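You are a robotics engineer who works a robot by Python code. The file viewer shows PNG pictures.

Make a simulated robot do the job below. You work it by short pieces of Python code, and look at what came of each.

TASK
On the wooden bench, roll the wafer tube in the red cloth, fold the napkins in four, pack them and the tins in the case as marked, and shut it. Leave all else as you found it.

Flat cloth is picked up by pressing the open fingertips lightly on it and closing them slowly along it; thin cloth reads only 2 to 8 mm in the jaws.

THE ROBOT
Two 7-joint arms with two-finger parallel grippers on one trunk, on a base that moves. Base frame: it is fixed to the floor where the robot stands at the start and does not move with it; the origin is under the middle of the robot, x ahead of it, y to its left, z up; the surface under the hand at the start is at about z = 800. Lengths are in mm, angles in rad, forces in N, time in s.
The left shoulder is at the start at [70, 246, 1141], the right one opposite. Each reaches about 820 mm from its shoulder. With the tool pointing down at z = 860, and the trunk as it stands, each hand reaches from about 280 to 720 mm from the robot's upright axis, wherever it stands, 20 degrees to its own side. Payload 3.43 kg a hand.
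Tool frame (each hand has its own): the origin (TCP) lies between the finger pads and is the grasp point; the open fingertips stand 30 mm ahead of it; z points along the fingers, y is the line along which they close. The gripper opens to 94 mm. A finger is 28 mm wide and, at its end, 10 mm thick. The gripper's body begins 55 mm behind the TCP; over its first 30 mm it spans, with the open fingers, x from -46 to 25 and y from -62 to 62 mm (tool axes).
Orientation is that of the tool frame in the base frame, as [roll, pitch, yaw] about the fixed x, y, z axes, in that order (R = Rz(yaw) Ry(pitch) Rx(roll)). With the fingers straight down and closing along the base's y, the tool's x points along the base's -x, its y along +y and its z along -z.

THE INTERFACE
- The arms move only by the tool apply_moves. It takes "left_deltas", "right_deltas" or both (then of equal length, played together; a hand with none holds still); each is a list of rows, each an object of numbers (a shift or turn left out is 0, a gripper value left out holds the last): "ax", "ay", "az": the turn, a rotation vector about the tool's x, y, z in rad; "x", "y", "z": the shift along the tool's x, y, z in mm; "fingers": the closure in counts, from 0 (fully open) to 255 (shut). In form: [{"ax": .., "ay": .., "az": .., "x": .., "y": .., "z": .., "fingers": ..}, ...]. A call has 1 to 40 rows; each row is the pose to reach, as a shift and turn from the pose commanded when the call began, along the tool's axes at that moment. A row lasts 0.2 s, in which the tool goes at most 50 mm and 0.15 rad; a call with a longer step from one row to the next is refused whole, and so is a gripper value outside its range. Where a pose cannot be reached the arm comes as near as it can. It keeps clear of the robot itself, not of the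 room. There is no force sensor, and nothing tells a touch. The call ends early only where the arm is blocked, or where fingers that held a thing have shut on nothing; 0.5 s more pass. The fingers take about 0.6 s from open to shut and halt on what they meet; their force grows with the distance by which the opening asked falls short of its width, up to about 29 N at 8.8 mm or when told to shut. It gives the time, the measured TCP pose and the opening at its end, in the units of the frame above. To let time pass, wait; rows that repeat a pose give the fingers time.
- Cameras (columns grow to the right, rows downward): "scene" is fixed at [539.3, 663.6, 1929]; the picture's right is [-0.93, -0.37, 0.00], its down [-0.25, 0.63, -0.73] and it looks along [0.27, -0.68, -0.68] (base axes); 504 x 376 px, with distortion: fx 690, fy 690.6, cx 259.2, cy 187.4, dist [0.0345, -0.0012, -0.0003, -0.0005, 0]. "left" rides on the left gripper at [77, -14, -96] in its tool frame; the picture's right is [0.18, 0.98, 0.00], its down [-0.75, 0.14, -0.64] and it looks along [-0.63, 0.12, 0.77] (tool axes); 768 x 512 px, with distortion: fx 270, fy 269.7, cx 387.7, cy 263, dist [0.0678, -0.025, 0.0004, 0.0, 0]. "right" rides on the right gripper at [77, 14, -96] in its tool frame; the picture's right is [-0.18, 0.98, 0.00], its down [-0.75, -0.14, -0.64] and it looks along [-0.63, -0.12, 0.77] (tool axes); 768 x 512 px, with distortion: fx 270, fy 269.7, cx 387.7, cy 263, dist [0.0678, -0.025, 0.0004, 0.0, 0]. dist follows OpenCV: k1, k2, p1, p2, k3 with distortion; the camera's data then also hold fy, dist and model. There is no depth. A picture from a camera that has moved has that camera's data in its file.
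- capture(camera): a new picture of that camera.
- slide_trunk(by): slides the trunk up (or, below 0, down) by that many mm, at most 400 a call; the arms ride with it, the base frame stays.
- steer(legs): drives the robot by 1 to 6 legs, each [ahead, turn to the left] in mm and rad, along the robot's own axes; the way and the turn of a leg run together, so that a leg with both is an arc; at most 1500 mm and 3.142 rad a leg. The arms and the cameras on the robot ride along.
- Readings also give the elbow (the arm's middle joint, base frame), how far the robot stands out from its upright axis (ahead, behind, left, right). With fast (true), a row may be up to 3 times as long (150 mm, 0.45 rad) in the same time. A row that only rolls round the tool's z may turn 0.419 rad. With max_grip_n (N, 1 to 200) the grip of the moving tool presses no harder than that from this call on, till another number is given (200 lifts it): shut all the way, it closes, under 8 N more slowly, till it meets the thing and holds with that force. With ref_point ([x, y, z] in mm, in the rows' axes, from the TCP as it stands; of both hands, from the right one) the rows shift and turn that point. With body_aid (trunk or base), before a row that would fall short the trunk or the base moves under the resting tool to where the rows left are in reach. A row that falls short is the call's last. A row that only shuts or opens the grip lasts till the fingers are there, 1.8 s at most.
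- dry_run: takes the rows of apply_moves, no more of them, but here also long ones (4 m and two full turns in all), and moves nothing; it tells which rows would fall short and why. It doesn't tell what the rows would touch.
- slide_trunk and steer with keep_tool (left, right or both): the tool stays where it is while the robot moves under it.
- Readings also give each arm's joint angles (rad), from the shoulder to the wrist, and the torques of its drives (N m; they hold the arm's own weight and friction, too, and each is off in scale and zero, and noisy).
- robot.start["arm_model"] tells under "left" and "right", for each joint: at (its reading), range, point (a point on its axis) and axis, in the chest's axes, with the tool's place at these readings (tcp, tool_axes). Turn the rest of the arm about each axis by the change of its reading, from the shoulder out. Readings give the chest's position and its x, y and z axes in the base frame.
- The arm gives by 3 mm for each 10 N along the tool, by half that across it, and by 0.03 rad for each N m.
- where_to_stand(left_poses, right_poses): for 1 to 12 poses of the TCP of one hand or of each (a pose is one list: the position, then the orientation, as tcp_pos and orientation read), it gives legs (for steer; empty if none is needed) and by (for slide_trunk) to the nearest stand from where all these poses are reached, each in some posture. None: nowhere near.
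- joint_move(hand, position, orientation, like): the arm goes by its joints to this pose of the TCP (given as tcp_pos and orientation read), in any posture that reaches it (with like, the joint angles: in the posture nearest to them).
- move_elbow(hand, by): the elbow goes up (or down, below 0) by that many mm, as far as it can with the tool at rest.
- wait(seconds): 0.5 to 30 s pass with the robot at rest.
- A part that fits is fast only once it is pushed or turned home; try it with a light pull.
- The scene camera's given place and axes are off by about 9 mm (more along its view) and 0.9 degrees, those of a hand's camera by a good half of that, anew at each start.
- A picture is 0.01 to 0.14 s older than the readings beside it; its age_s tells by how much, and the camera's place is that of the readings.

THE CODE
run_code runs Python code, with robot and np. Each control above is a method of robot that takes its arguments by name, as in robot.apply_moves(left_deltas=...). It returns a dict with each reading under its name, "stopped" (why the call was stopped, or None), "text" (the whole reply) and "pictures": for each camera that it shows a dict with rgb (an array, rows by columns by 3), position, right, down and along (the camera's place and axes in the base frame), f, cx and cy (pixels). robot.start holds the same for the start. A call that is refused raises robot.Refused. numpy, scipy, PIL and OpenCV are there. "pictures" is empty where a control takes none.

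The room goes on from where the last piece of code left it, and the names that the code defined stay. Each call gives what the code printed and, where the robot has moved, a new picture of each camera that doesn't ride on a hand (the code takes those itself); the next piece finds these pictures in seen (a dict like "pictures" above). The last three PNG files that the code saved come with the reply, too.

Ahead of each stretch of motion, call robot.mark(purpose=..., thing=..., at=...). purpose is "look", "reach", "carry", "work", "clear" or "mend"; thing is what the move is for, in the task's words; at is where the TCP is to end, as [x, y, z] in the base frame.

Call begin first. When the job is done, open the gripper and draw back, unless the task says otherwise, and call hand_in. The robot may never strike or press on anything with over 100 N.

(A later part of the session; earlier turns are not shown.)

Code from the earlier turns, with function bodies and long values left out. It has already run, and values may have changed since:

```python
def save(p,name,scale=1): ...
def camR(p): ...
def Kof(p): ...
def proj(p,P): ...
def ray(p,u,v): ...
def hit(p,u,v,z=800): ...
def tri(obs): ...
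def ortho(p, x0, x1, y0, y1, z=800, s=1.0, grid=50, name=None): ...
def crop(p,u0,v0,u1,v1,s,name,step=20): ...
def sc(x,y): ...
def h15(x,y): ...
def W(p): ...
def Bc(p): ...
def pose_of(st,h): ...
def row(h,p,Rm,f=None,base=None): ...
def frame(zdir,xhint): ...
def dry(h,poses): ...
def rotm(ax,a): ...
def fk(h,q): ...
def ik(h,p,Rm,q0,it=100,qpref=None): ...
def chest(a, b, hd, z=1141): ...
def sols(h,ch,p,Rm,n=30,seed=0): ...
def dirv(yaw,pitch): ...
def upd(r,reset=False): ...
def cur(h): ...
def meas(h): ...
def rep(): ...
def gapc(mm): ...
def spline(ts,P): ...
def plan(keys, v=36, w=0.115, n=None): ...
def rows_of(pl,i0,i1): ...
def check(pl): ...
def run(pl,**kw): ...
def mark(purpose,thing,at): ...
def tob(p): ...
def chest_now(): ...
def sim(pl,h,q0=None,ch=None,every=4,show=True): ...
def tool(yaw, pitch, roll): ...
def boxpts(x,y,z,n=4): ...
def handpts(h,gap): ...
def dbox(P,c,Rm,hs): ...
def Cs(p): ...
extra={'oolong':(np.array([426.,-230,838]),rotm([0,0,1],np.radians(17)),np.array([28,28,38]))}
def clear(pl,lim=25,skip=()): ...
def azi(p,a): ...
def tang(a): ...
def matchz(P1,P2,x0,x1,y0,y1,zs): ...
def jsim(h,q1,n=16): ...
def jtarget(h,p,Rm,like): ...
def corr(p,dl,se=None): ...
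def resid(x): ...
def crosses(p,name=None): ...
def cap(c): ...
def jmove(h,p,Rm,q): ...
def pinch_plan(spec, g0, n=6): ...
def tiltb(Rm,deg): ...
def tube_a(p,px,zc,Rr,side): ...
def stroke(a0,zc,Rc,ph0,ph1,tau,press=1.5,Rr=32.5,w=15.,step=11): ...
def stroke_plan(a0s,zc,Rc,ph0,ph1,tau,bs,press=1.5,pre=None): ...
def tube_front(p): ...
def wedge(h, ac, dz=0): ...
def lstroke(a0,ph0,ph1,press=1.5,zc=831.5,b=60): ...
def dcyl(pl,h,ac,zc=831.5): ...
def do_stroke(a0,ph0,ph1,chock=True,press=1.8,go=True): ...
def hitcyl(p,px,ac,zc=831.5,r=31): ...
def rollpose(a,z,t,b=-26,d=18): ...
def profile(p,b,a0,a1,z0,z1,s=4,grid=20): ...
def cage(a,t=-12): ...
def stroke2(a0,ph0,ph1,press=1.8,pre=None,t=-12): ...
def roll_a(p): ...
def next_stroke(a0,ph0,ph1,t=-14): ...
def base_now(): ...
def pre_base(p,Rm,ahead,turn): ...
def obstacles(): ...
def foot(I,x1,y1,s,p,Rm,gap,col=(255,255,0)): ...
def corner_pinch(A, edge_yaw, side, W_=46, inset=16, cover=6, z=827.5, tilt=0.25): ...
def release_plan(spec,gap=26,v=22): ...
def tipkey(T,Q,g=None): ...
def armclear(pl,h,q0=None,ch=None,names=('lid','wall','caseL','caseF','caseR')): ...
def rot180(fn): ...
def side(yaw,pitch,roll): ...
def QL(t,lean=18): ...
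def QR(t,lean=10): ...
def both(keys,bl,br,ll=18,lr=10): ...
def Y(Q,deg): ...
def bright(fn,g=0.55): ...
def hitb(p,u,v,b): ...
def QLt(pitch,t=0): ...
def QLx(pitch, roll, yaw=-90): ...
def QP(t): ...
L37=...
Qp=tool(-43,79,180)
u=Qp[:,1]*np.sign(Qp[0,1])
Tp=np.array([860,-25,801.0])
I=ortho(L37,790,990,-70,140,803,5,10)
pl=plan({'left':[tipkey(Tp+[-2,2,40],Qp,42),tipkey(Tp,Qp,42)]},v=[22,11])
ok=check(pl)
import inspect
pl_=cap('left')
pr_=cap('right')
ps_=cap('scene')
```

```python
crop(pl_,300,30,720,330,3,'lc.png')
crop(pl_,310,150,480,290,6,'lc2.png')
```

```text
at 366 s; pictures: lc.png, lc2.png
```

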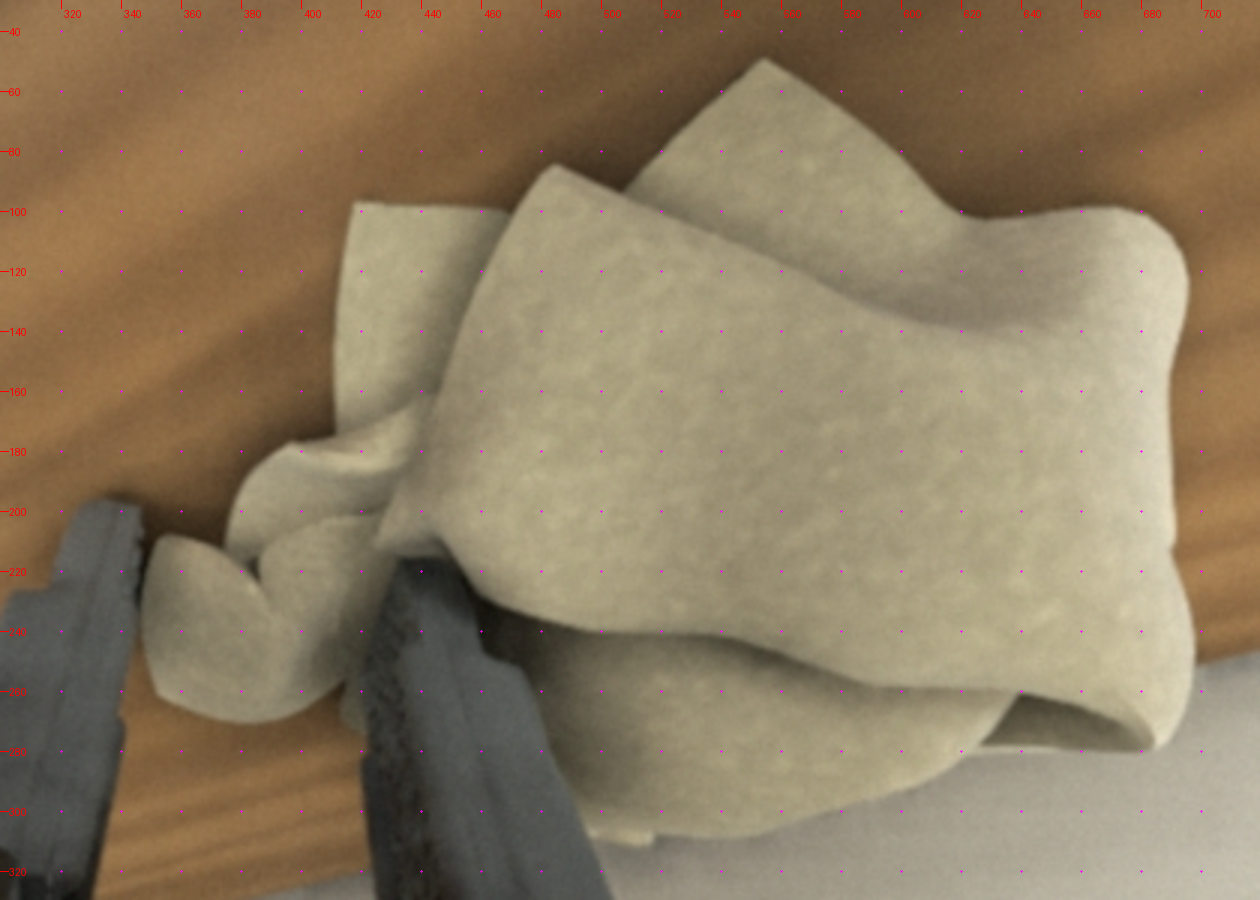

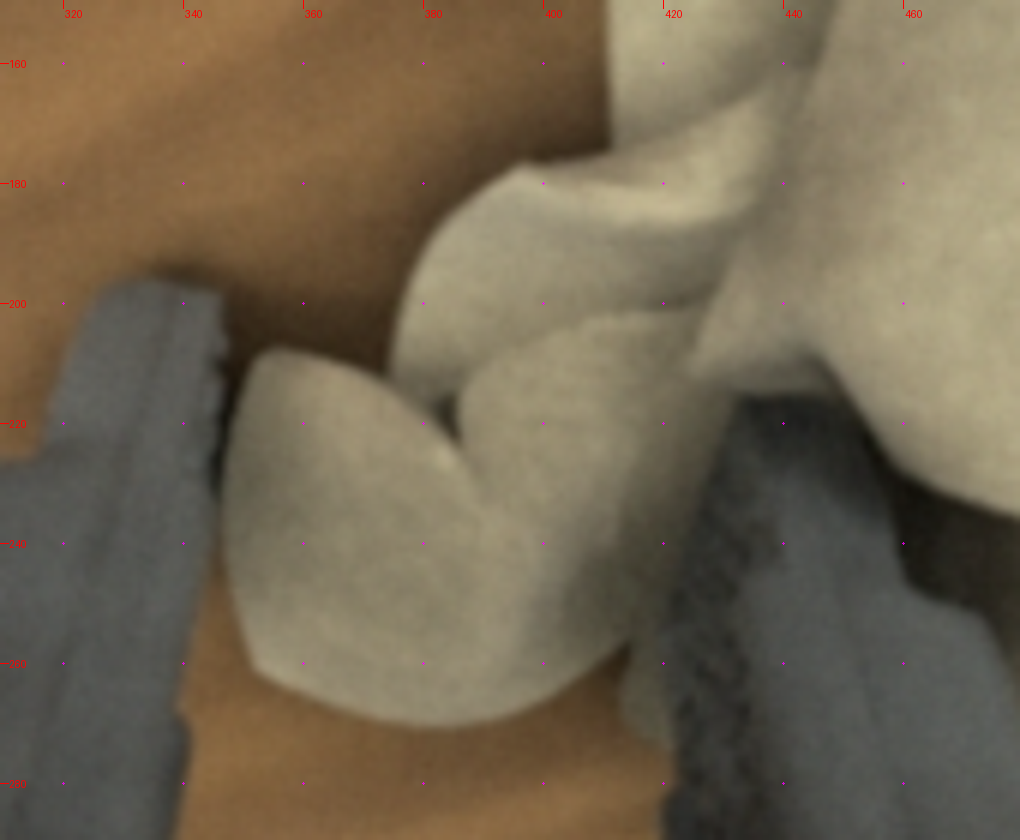

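```python
print(u, Qp[:,1])
mark('work','cream napkin',[869,-7,830])
pl=pinch_plan({'left':u*19.0+np.array([0,0,-1.0])},42)
if check(pl): run(pl,max_grip_n=25)
rep()
pl_=cap('left'); crop(pl_,280,30,720,330,2.5,'lc.png')
```

```text
[ 0.68  0.73 -0.  ] [ 0.68  0.73 -0.  ]
9 rows: every row is in reach
left p [867.2  -9.1 836.3] cmd [868.8  -7.2 829.4] z [ 0.14 -0.13 -0.98] x [-0.72  0.67 -0.19] gap 3.2 q [ 1.31  0.1   1.7   0.7  -1.36 -1.48  0.27] elb [ 551.  178. 1072.]
right p [ 617.4 -246.3  980.5] cmd [ 618.5 -246.5  979.9] z [ 0.05  0.05 -1.  ] x [-0.71 -0.7  -0.07] gap 55.8 q [ 2.28  0.9   0.9   2.17 -0.87 -1.44  0.72] elb [ 433. -527. 1256.]
t 368.1 base [196. -68.] 0.1 chest [ 198.  -69. 1142.] stopped None
at 368 s; pictures: scene, lc.png
```

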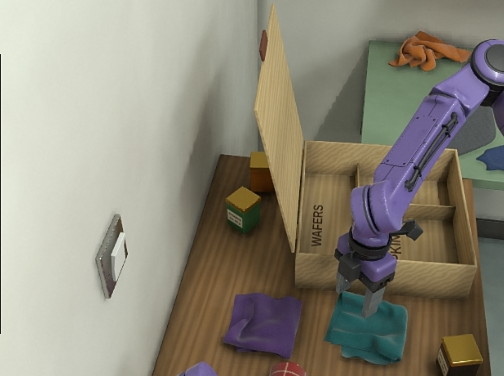

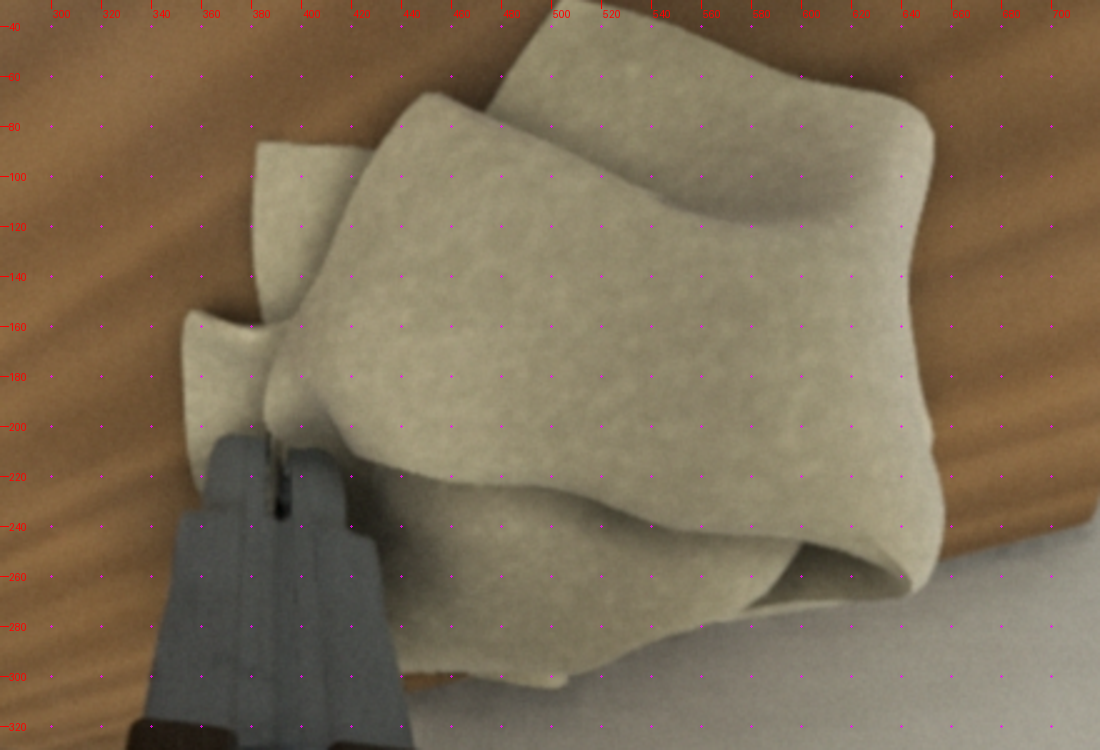

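```python
mark('carry','cream napkin',[850,-5,1010])
pl=plan({'left':[([866,-5,900],Qp,None),([850,0,1010],Qp,None)],'right':[([616,-254,995],tool(60,60,180),56),([614,-261,1009],tool(70,30,180),56)]},v=34)
clear(pl,30); armclear(pl,'left')
if check(pl): run(pl)
rep()
pl_=cap('left'); pr_=cap('right'); save(pl_,'l.png',1.4); save(pr_,'r.png',1.4)
```

```text
clear {('left', 'fing', 'bench'): (5.5, 0), 'hands': (252, 7)}
arm left {} q end [ 1.56  0.24  1.78  0.97 -1.09 -1.87  0.56]
10 rows: every row is in reach
left p [ 849.9    0.1 1010.7] cmd [ 850.   -0. 1010.] z [ 0.14 -0.13 -0.98] x [-0.72  0.67 -0.19] gap 2.9 q [ 1.57  0.25  1.76  0.99 -1.08 -1.87  0.58] elb [ 556.  223. 1148.]
right p [ 615.1 -259.9 1008.5] cmd [ 614. -261. 1009.] z [ 0.29  0.81 -0.5 ] x [-0.17 -0.47 -0.87] gap 55.8 q [ 2.11  1.64  0.91  2.31 -0.7  -0.79 -0.73] elb [ 283. -604. 1128.]
t 370.6 base [196. -68.] 0.1 chest [ 200.  -68. 1142.] stopped None
at 371 s; pictures: scene, l.png, r.png
```

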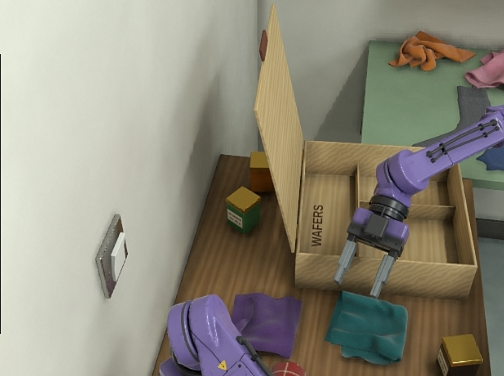

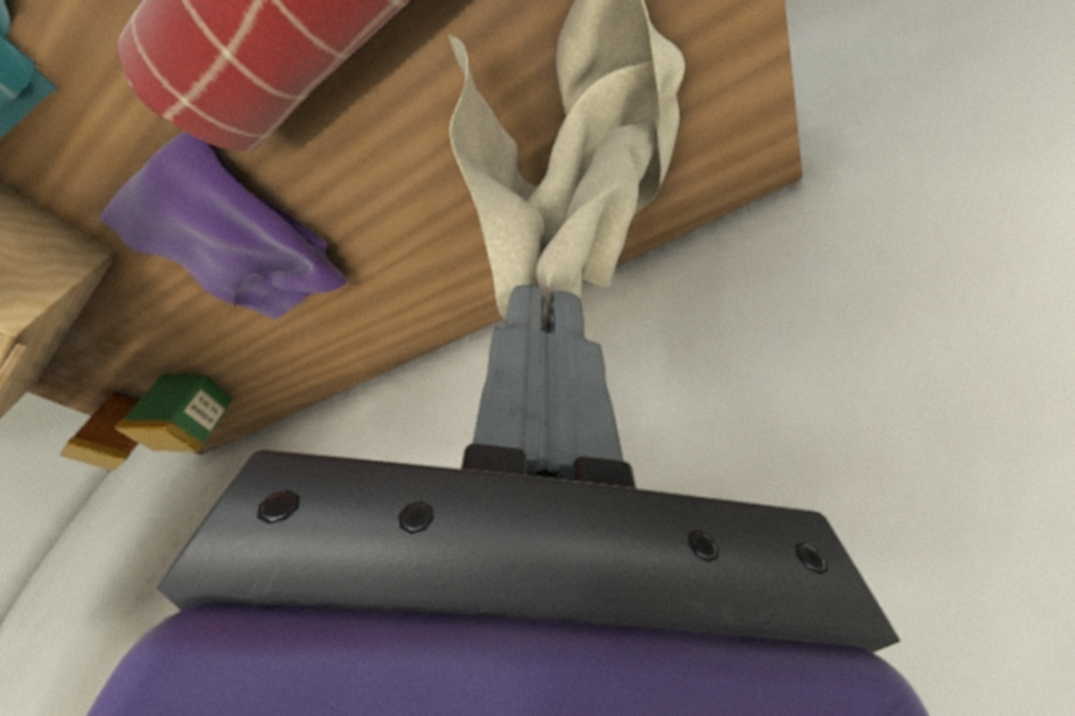

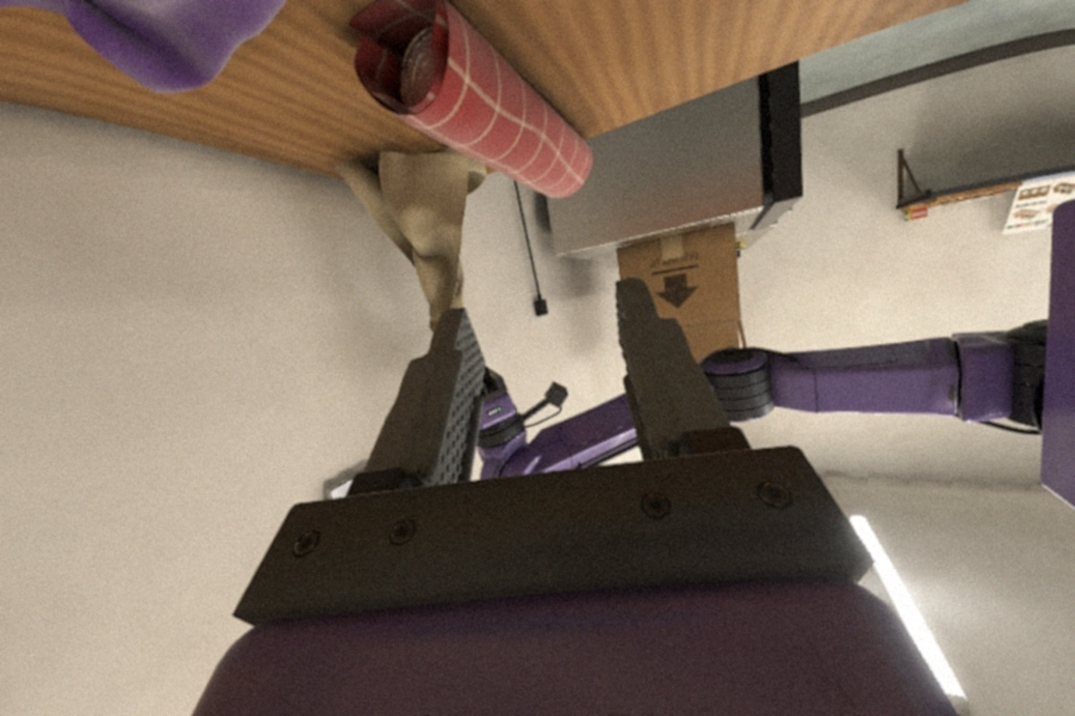

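```python
crop(pl_,300,0,520,260,4,'lc.png')
crop(pr_,220,80,380,280,5,'rc.png')
```

```text
at 371 s; pictures: lc.png, rc.png
```

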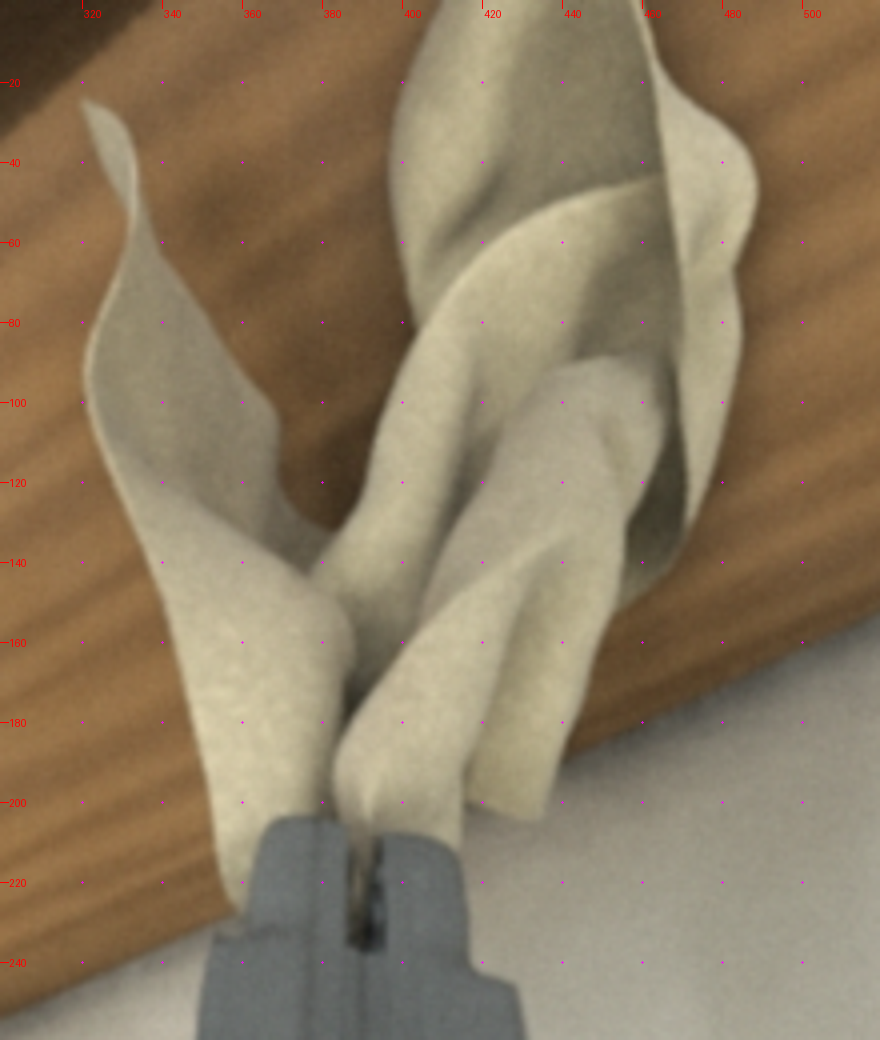

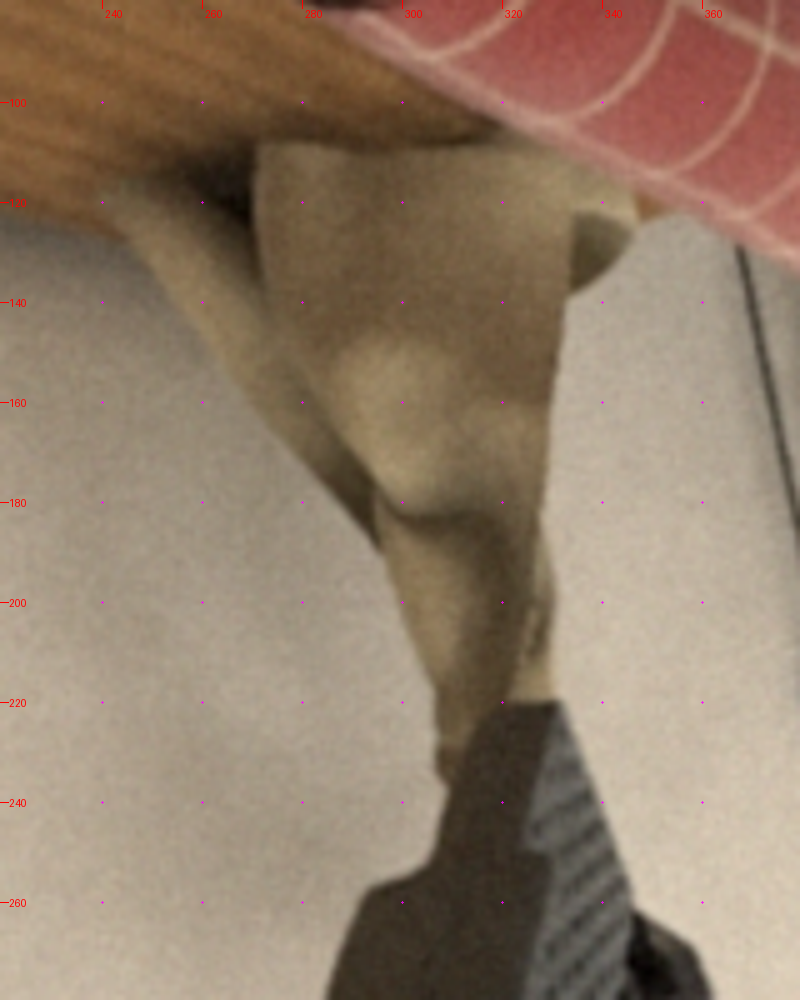

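```python
mark('carry','cream napkin',[838,10,1170])
pl=plan({'left':[([846,6,1090],tool(-45,68,180),None),([838,10,1170],tool(-48,52,180),None)],'right':[([610,-261,1020],tool(66,26,180),56),([606,-261,1030],tool(62,20,180),56)]},v=34)
clear(pl,30); armclear(pl,'left'); armclear(pl,'right')
if check(pl): run(pl)
rep()
pl_=cap('left'); pr_=cap('right'); save(pl_,'l.png',1.4); save(pr_,'r.png',1.4)
```

```text
clear {'hands': (260, 0)}
arm left {} q end [ 1.64  0.51  2.    1.33 -1.12 -1.64  0.48]
arm right {} q end [ 2.11  1.81  0.9   2.43 -0.76 -0.62 -0.77]
6 rows: every row is in reach
left p [ 838.3   10.3 1170.5] cmd [ 838.   10. 1170.] z [ 0.41 -0.46 -0.79] x [-0.53  0.59 -0.62] gap 2.9 q [ 1.62  0.5   2.02  1.33 -1.13 -1.65  0.48] elb [ 534.  295. 1170.]
right p [ 606.9 -260.  1029.5] cmd [ 606. -261. 1030.] z [ 0.44  0.83 -0.34] x [-0.16 -0.3  -0.94] gap 55.8 q [ 2.11  1.81  0.9   2.43 -0.77 -0.61 -0.76] elb [ 242. -601. 1103.]
t 372.6 base [196. -68.] 0.1 chest [ 200.  -68. 1143.] stopped None
at 373 s; pictures: scene, l.png, r.png
```

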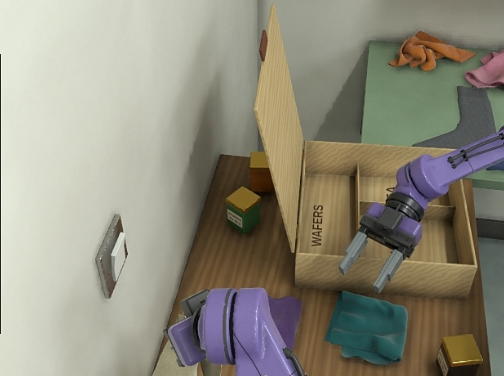

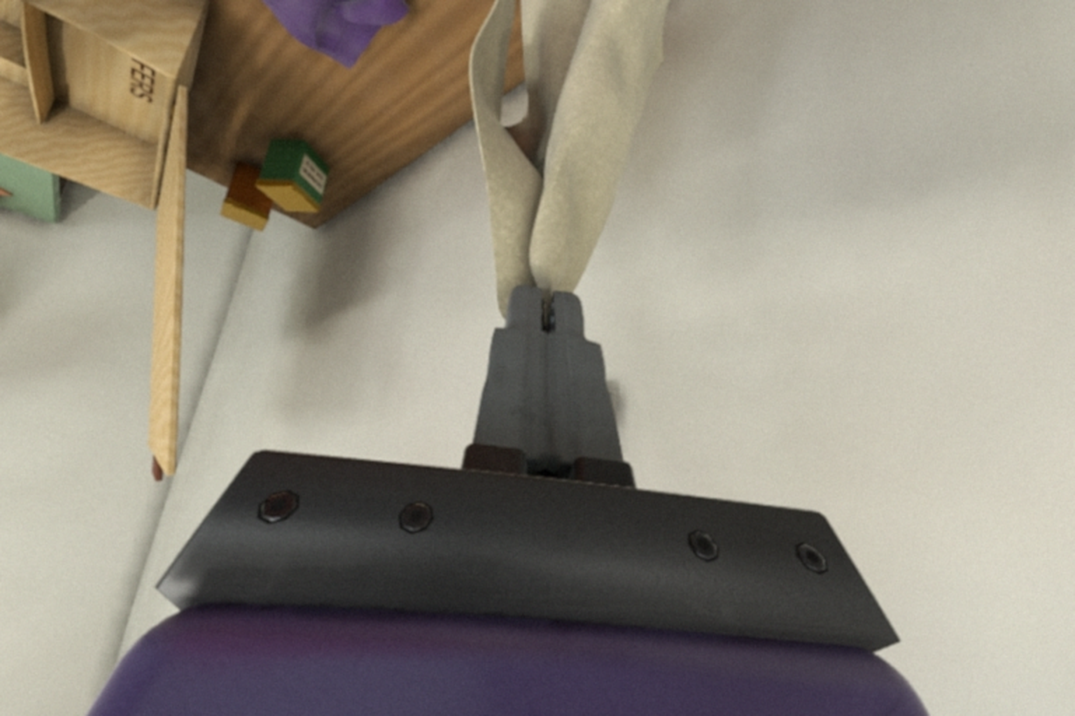

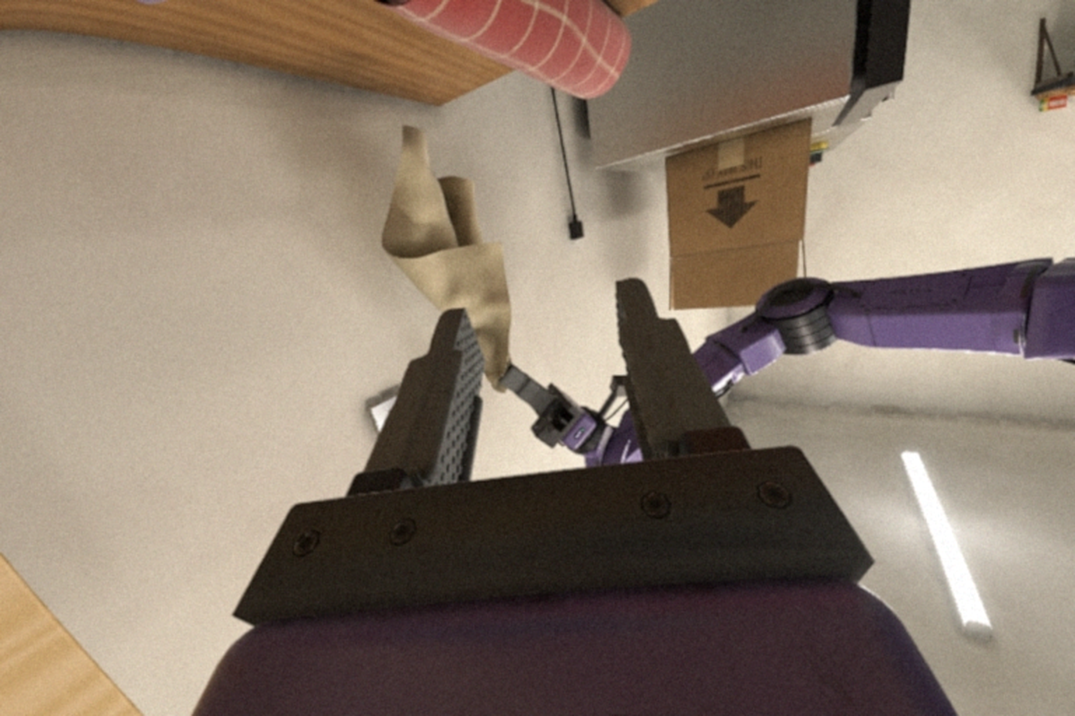

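```python
crop(pr_,250,70,410,300,5,'rc.png')
for uv in [(290,91),(298,92),(325,127),(337,129),(357,174),(274,175)]:
    print(uv, hitb(pr_,*uv,-4).round())
```

```text
(290, 91) [910.  -4. 857.]
(298, 92) [894.  -4. 862.]
(325, 127) [856.  -4. 918.]
(337, 129) [834.  -4. 925.]
(357, 174) [814.  -4. 992.]
(274, 175) [1011.   -4.  969.]
at 373 s; pictures: rc.png
```

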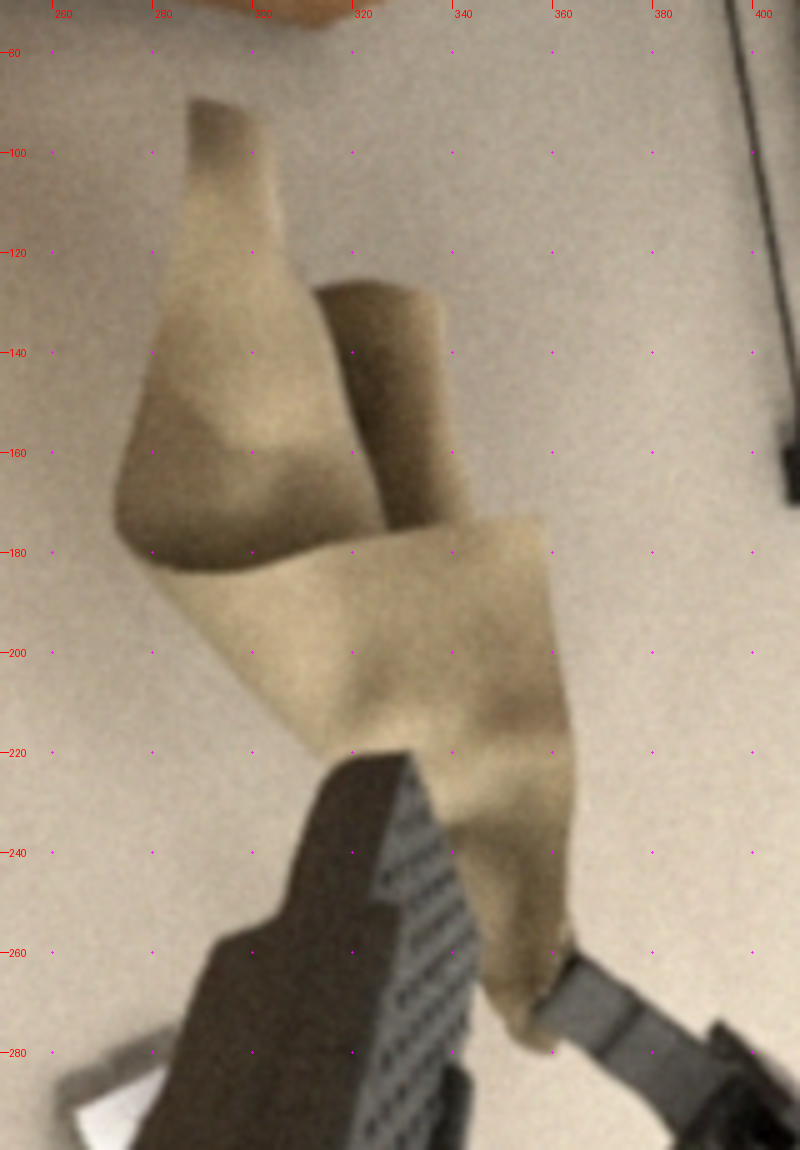

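```python
for yw,pt in [(65,75),(65,85),(55,80)]:
    Qh=Y(tool(0,pt,180),yw)
    Qh2=rotm([0,1,0],np.radians(-14))@rotm([1,0,0],np.radians(-12))@Qh
    pl=plan({'left':[([815,10,1225],tool(-25,58,180),None),([740,5,1240],rotm([1,0,0],np.radians(-12))@tool(15,68,180),None),([660,0,1230],Qh2,None)],
             'right':[([612,-245,1040],tool(64,19,180),56),([620,-220,1048],tool(66,17,180),52),([622,-185,1052],tool(70,14,180),48)]},v=30,w=0.11)
    print(yw,pt,Qh2.round(2).T); sim(pl,'left'); clear(pl,40); check(pl)
sim(pl,'right')
```

```text
65 75 [[-0.38 -0.91 -0.17]
 [-0.86  0.41 -0.3 ]
 [ 0.35  0.03 -0.94]]
0 [ 834.   10. 1181.] [ 1.68  0.5   1.98  1.34 -1.14 -1.69  0.62] [ 534.  293. 1183.] 0.0 0.0
4 [ 807.   10. 1229.] [ 1.9   0.44  1.84  1.33 -1.03 -1.9   1.19] [ 526.  277. 1238.] 0.0 0.0
8 [ 762.    7. 1239.] [ 2.04  0.46  1.71  1.4  -0.82 -2.01  1.74] [ 510.  280. 1270.] 0.0 0.0
12 [ 717.    4. 1239.] [ 2.19  0.49  1.58  1.53 -0.66 -2.02  2.25] [ 489.  288. 1299.] 0.0 0.0
16 [ 671.    1. 1232.] [ 2.35  0.51  1.45  1.68 -0.56 -1.98  2.74] [ 462.  294. 1327.] 0.0 0.0
18 [ 660.    0. 1230.] [ 2.41  0.5   1.39  1.7  -0.51 -1.96  2.95] [ 452.  291. 1339.] 0.0 0.0
clear {'hands': (201, 18)}
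19 rows: every row is in reach
65 85 [[-0.43 -0.9  -0.  ]
 [-0.86  0.41 -0.3 ]
 [ 0.28 -0.13 -0.95]]
0 [ 834.   10. 1181.] [ 1.68  0.5   1.98  1.34 -1.14 -1.69  0.62] [ 534.  293. 1183.] 0.0 0.0
4 [ 807.   10. 1229.] [ 1.9   0.44  1.84  1.33 -1.03 -1.9   1.19] [ 526.  277. 1238.] 0.0 0.0
8 [ 762.    7. 1239.] [ 2.04  0.46  1.71  1.4  -0.82 -2.01  1.74] [ 510.  280. 1270.] 0.0 0.0
12 [ 717.    4. 1239.] [ 2.17  0.5   1.59  1.51 -0.63 -2.01  2.23] [ 490.  290. 1296.] 0.0 0.0
16 [ 671.    1. 1232.] [ 2.29  0.56  1.5   1.66 -0.52 -1.93  2.68] [ 467.  307. 1314.] 0.0 0.0
18 [ 660.    0. 1230.] [ 2.34  0.57  1.46  1.7  -0.49 -1.89  2.87] [ 458.  311. 1320.] 0.0 0.0
clear {'hands': (198, 18)}
19 rows: every row is in reach
55 80 [[-0.55 -0.83 -0.14]
 [-0.77  0.56 -0.31]
 [ 0.34 -0.07 -0.94]]
0 [ 834.   10. 1181.] [ 1.68  0.5   1.98  1.34 -1.14 -1.69  0.62] [ 534.  293. 1183.] 0.0 0.0
4 [ 807.   10. 1229.] [ 1.9   0.44  1.84  1.33 -1.03 -1.9   1.19] [ 526.  277. 1238.] 0.0 0.0
8 [ 764.    7. 1239.] [ 2.04  0.45  1.72  1.39 -0.82 -2.01  1.74] [ 511.  279. 1270.] 0.0 0.0
12 [ 710.    3. 1238.] [ 2.19  0.51  1.59  1.55 -0.64 -2.01  2.27] [ 487.  293. 1298.] 0.0 0.0
16 [ 660.    0. 1230.] [ 2.34  0.56  1.48  1.72 -0.55 -1.93  2.76] [ 460.  307. 1322.] 0.0 0.0
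clear {'hands': (201, 16)}
17 rows: every row is in reach
0 [ 607. -258. 1032.] [ 2.12  1.8   0.89  2.43 -0.74 -0.62 -0.78] [ 244. -602. 1104.] 0.0 0.0
4 [ 613. -241. 1042.] [ 2.15  1.71  0.87  2.41 -0.69 -0.57 -0.81] [ 266. -604. 1116.] 0.0 0.0
8 [ 618. -228. 1046.] [ 2.17  1.64  0.84  2.39 -0.62 -0.51 -0.88] [ 284. -605. 1127.] 0.0 0.0
12 [ 621. -208. 1050.] [ 2.18  1.55  0.82  2.38 -0.49 -0.43 -1.03] [ 306. -603. 1142.] 0.0 0.0
16 [ 622. -185. 1052.] [ 2.1   1.45  0.87  2.36 -0.26 -0.37 -1.27] [ 332. -599. 1156.] 0.0 0.0
at 375 s; pictures: scene
```

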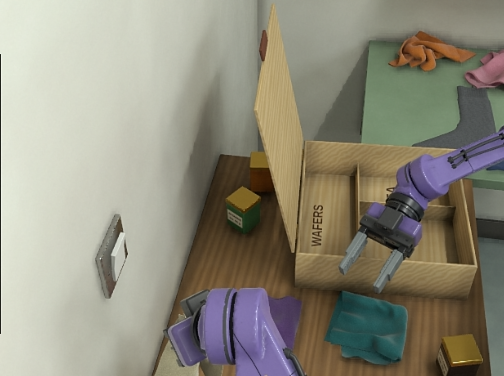

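```python
Qh2=rotm([0,1,0],np.radians(-14))@rotm([1,0,0],np.radians(-12))@tool(55,80,180)
pl=plan({'left':[([818,10,1222],tool(-25,58,180),None),([750,5,1240],rotm([1,0,0],np.radians(-12))@tool(15,68,180),None),([678,0,1234],Qh2,None)],
             'right':[([614,-245,1040],tool(63,19,180),56),([624,-215,1048],tool(64,17,180),52),([630,-170,1052],tool(66,14,180),48)]},v=30,w=0.115)
mark('carry','cream napkin',[678,0,1234])
c=clear(pl,40); armclear(pl,'right')
if check(pl): run(pl)
rep()
pl_=cap('left'); pr_=cap('right'); save(pl_,'l.png',1.4); save(pr_,'r.png',1.4)
```

```text
clear {'hands': (195, 16)}
arm right {} q end [ 2.02  1.39  0.95  2.38 -0.41 -0.21 -1.17]
17 rows: every row is in reach
left p [ 677.5    0.5 1234.3] cmd [ 678.   -0. 1234.] z [ 0.34 -0.07 -0.94] x [-0.55 -0.83 -0.14] gap 2.9 q [ 2.33  0.53  1.46  1.65 -0.55 -1.93  2.71] elb [ 462.  300. 1322.]
right p [ 631.3 -169.2 1051.6] cmd [ 630. -170. 1052.] z [ 0.39  0.89 -0.25] x [-0.1  -0.22 -0.97] gap 46.8 q [ 2.01  1.38  0.97  2.38 -0.44 -0.21 -1.13] elb [ 348. -594. 1159.]
t 379.2 base [196. -68.] 0.1 chest [ 200.  -68. 1142.] stopped None
at 379 s; pictures: scene, l.png, r.png
```

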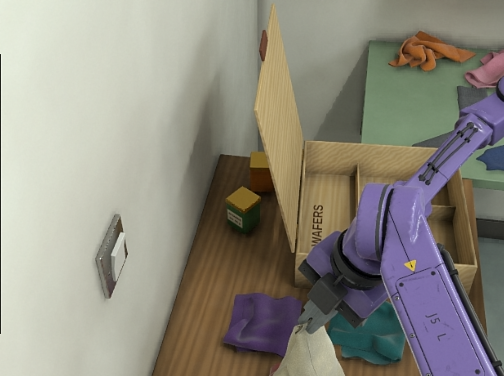

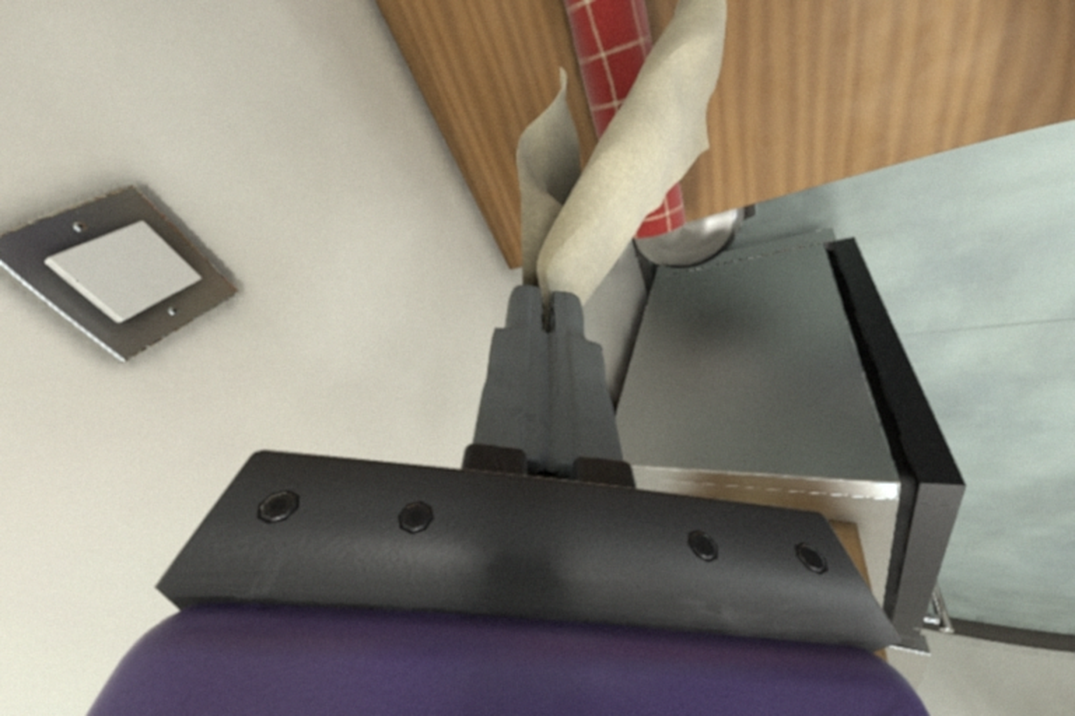

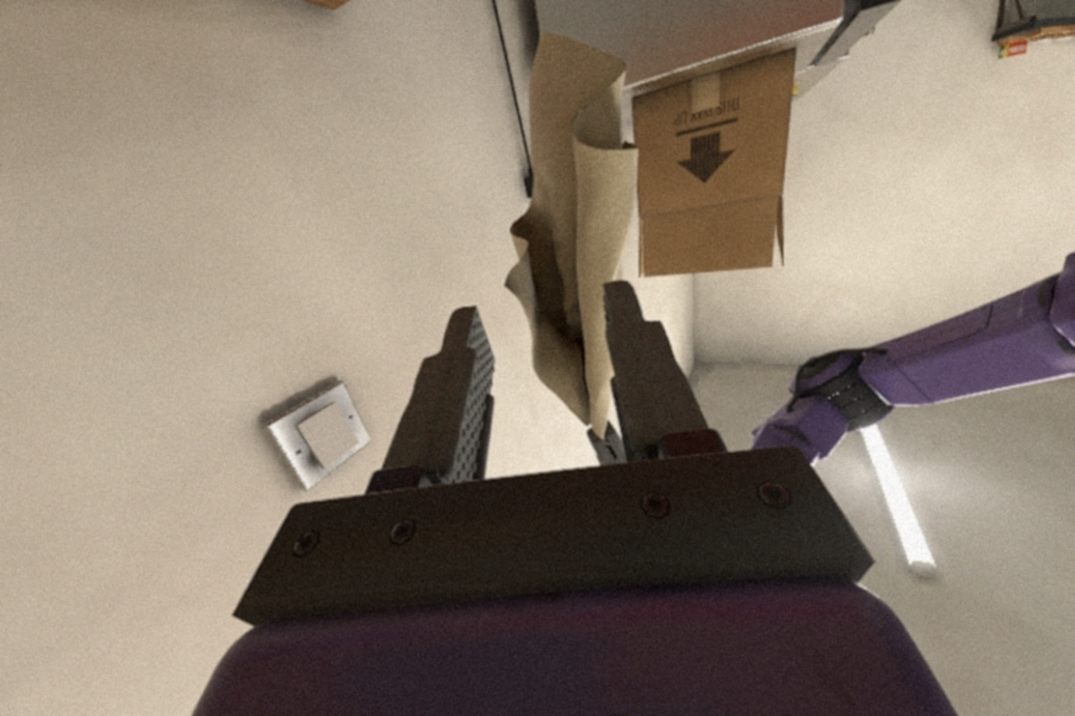

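```python
crop(pl_,340,0,540,230,4.5,'lc.png')
crop(pr_,330,0,490,330,3.5,'rc.png')
```

```text
at 379 s; pictures: lc.png, rc.png
```

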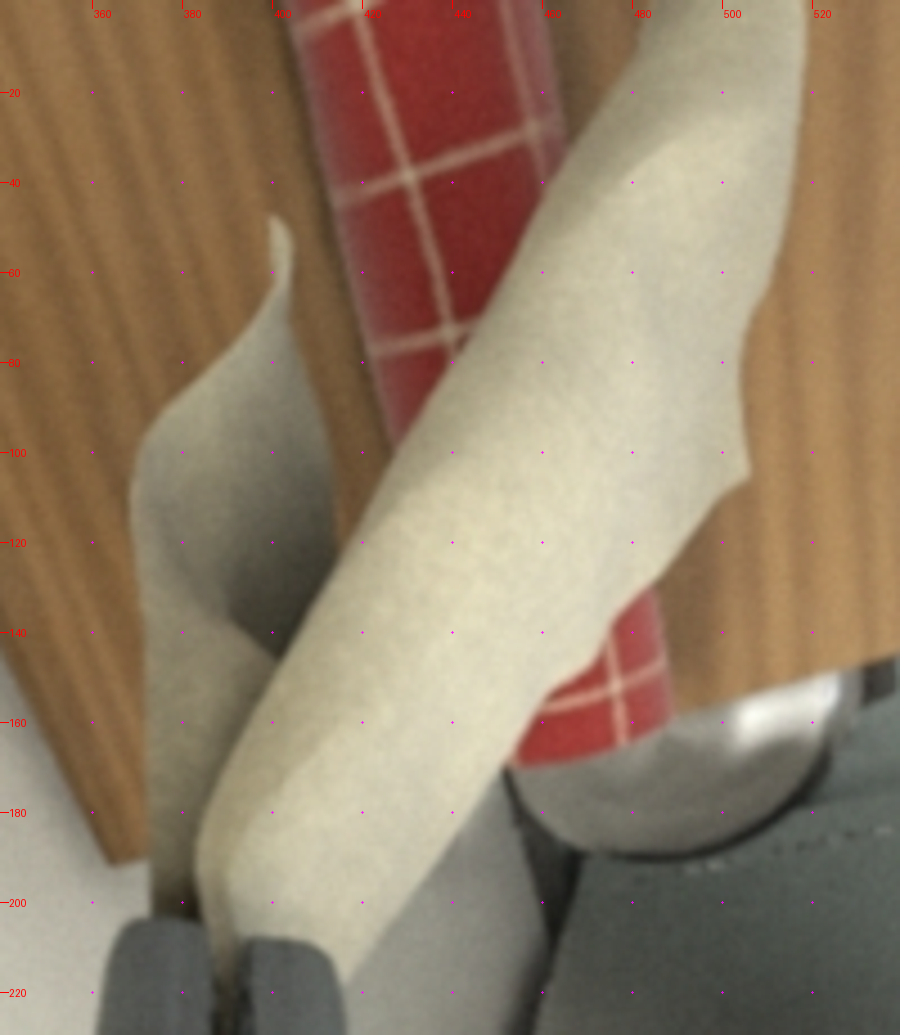

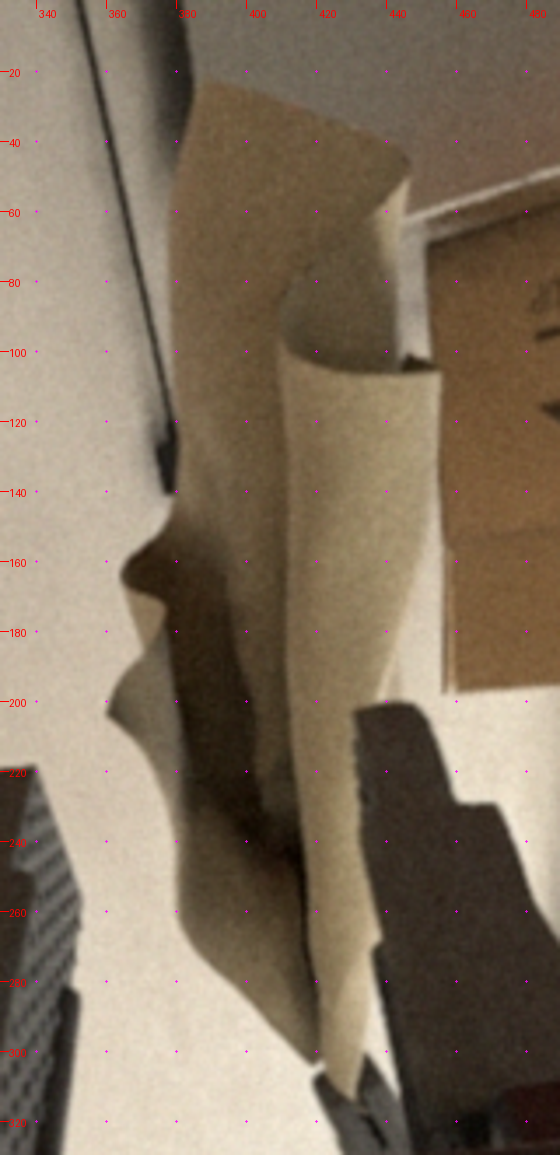

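```python
C,e=tri([(pl_,400,47),(pr_,360,203)]); print(C.round(),e)
def epi(pa,uva,pb,curve):
    best=None
    cv_=np.concatenate([np.linspace(curve[i],curve[i+1],30) for i in range(len(curve)-1)])
    for uv in cv_:
        X,e=tri([(pa,*uva),(pb,*uv)])
        if best is None or e[0]<best[1]: best=(X.round(),e[0],uv.round())
    return best
edgeR=[(360,203),(372,216),(379,235),(380,258),(385,272),(420,303)]
for uv in [(404,55),(402,66),(390,80),(372,96),(369,115),(372,160)]:
    print(uv,epi(pl_,uv,pr_,edgeR))
edgeB=[(360,203),(366,190),(376,180),(377,172),(364,164),(378,150)]
for uv in [(404,60),(405,75),(412,100),(415,120)]:
    print(uv,epi(pl_,uv,pr_,edgeB))
print('other',epi(pl_,(506,104),pr_,[(455,105),(455,140),(445,180),(435,200)]),tri([(pl_,506,104),(pr_,445,101)]))
print(hitb(pr_,386,22,0).round(),hitb(pr_,446,45,0).round(),hitb(pr_,430,105,-50).round())
```

```text
[ 707.  -70. 1048.] [0.6, 0.6]
(404, 55) (array([ 669.,  -64., 1154.]), 0.1, array([419., 302.]))
(402, 66) (array([ 671.,  -61., 1156.]), 0.1, array([419., 302.]))
(390, 80) (array([ 706.,  -55., 1092.]), 0.0, array([379., 241.]))
(372, 96) (array([ 709.,  -53., 1122.]), 0.0, array([383., 267.]))
(369, 115) (array([ 715.,  -44., 1125.]), 0.0, array([382., 265.]))
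(372, 160) (array([ 733.,  -13., 1116.]), 0.0, array([379., 245.]))
(404, 60) (array([ 708.,  -61., 1044.]), 0.0, array([364., 195.]))
(405, 75) (array([ 711.,  -51., 1042.]), 0.0, array([366., 191.]))
(412, 100) (array([ 713.,  -31., 1039.]), 0.0, array([373., 183.]))
(415, 120) (array([ 718.,  -14., 1035.]), 0.0, array([377., 175.]))
other (array([ 640.,    7., 1014.]), 0.0, array([455., 138.])) (array([645.76,  13.51, 983.56]), [3.0, 3.0])
[689.   0. 920.] [641.   0. 947.] [642. -50. 987.]
at 379 s; pictures: none, as the robot has not moved
```

```python
Qg=tool(81,10,180); G=np.array([708.5,-69,1059.])
print(hitb(pr_,412,200,-35).round(),hitb(pr_,412,200,-20).round())
pl=plan({'right':[([672,-146,1062],tool(76,12,180),44),(G-Qg[:,2]*42,Qg,38),(G,Qg,38)]},v=[30,26,18])
mark('reach','cream napkin',G)
clear({'left':[(cur('left')[0],cur('left')[1],255)]*len(pl['right']),**pl},40); armclear(pl,'right'); sim(pl,'right')
if check(pl): run(pl)
rep()
pl_=cap('left'); pr_=cap('right'); crop(pl_,300,0,560,260,3.5,'lc.png'); crop(pr_,280,60,520,340,3.5,'rc.png')
```

```text
[ 673.  -35. 1058.] [ 680.  -20. 1062.]
clear {'hands': (131, 6)}
arm right {} q end [ 1.62  0.88  1.38  1.89  0.02 -0.46 -1.45]
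0 [ 649. -160. 1057.] [ 1.82  1.31  1.17  2.26 -0.22 -0.34 -1.29] [ 373. -587. 1155.] 0.0 0.0
4 [ 705.  -93. 1065.] [ 1.64  0.95  1.37  1.91  0.03 -0.51 -1.43] [ 463. -532. 1148.] 0.0 0.0
6 [ 708.  -69. 1059.] [ 1.62  0.88  1.38  1.89  0.02 -0.46 -1.45] [ 479. -518. 1145.] 0.0 0.0
7 rows: every row is in reach
left p [ 678.     0.3 1234. ] cmd [ 678.   -0. 1234.] z [ 0.34 -0.07 -0.94] x [-0.55 -0.82 -0.14] gap 2.9 q [ 2.33  0.53  1.46  1.65 -0.55 -1.93  2.71] elb [ 463.  298. 1322.]
right p [ 709.6  -67.8 1058.9] cmd [ 708.5  -69.  1059. ] z [ 0.15  0.97 -0.18] x [-0.03 -0.17 -0.98] gap 38.4 q [ 1.62  0.87  1.37  1.88  0.03 -0.46 -1.45] elb [ 480. -516. 1146.]
t 381.3 base [196. -68.] 0.1 chest [ 200.  -68. 1142.] stopped None
at 381 s; pictures: scene, lc.png, rc.png
```

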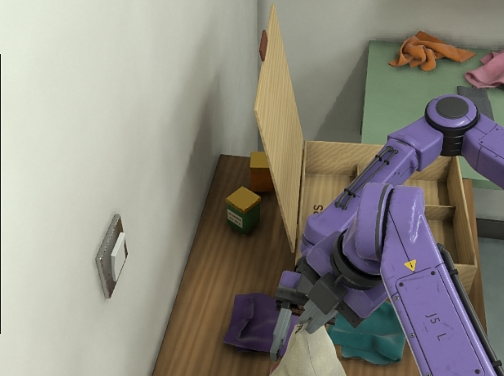

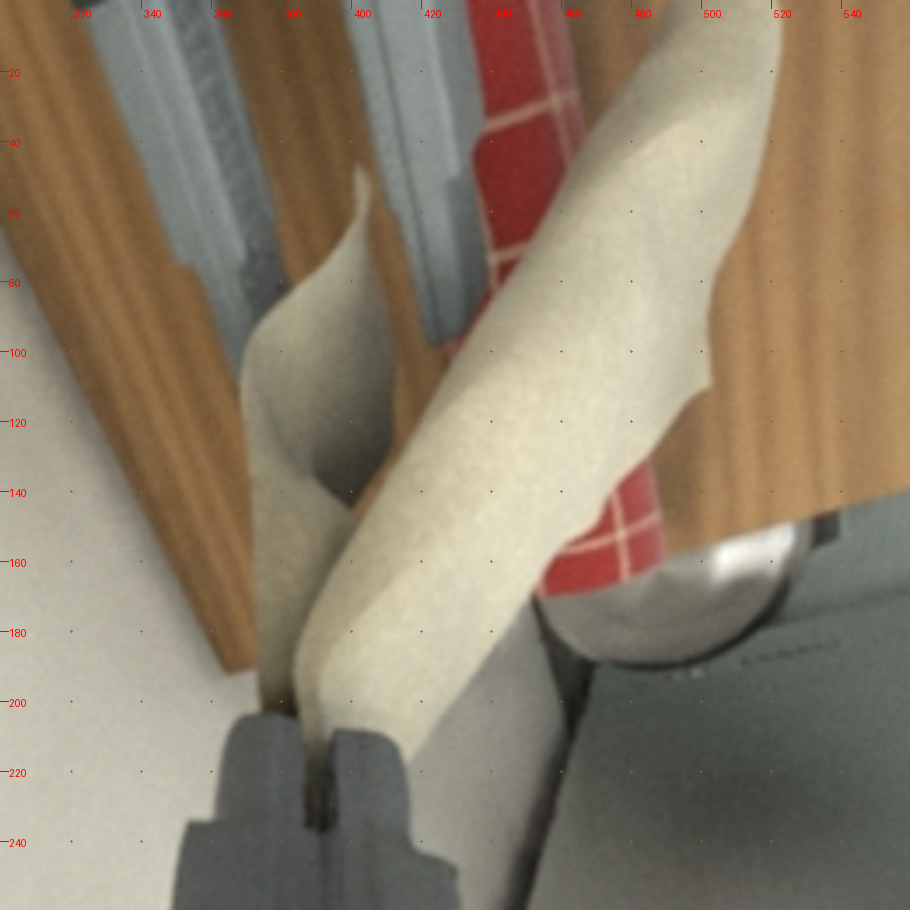

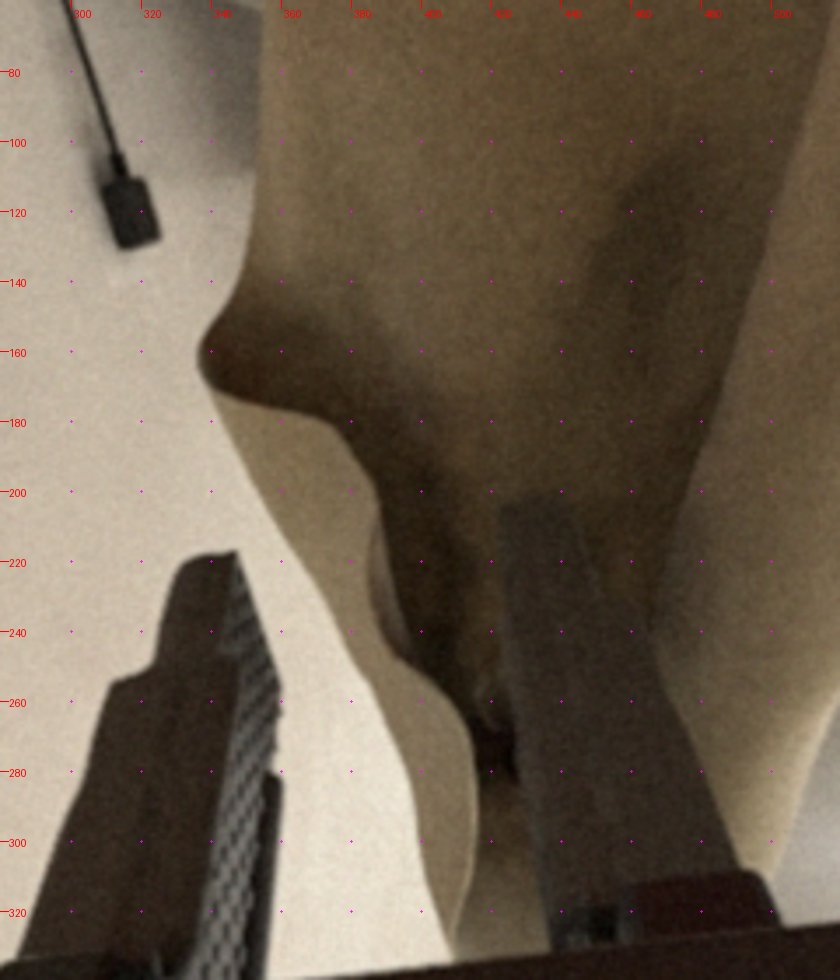

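```python
mark('work','cream napkin',G)
pl=pinch_plan({'right':np.zeros(3)},38,n=3)
run(pl,max_grip_n=25); rep()
pl_=cap('left'); pr_=cap('right'); crop(pl_,300,0,560,260,3.5,'lc.png'); crop(pr_,280,60,520,340,3.5,'rc.png')
```

```text
left p [ 677.9    0.2 1234.1] cmd [ 678.   -0. 1234.] z [ 0.34 -0.07 -0.94] x [-0.55 -0.82 -0.14] gap 2.9 q [ 2.33  0.53  1.46  1.65 -0.55 -1.93  2.71] elb [ 463.  298. 1322.]
right p [ 709.5  -68.3 1058.3] cmd [ 708.5  -69.  1059. ] z [ 0.15  0.97 -0.17] x [-0.03 -0.17 -0.98] gap 5.9 q [ 1.62  0.87  1.37  1.88  0.03 -0.46 -1.45] elb [ 480. -517. 1146.]
t 388.2 base [196. -68.] 0.1 chest [ 200.  -68. 1142.] stopped None
at 388 s; pictures: scene, lc.png, rc.png
```

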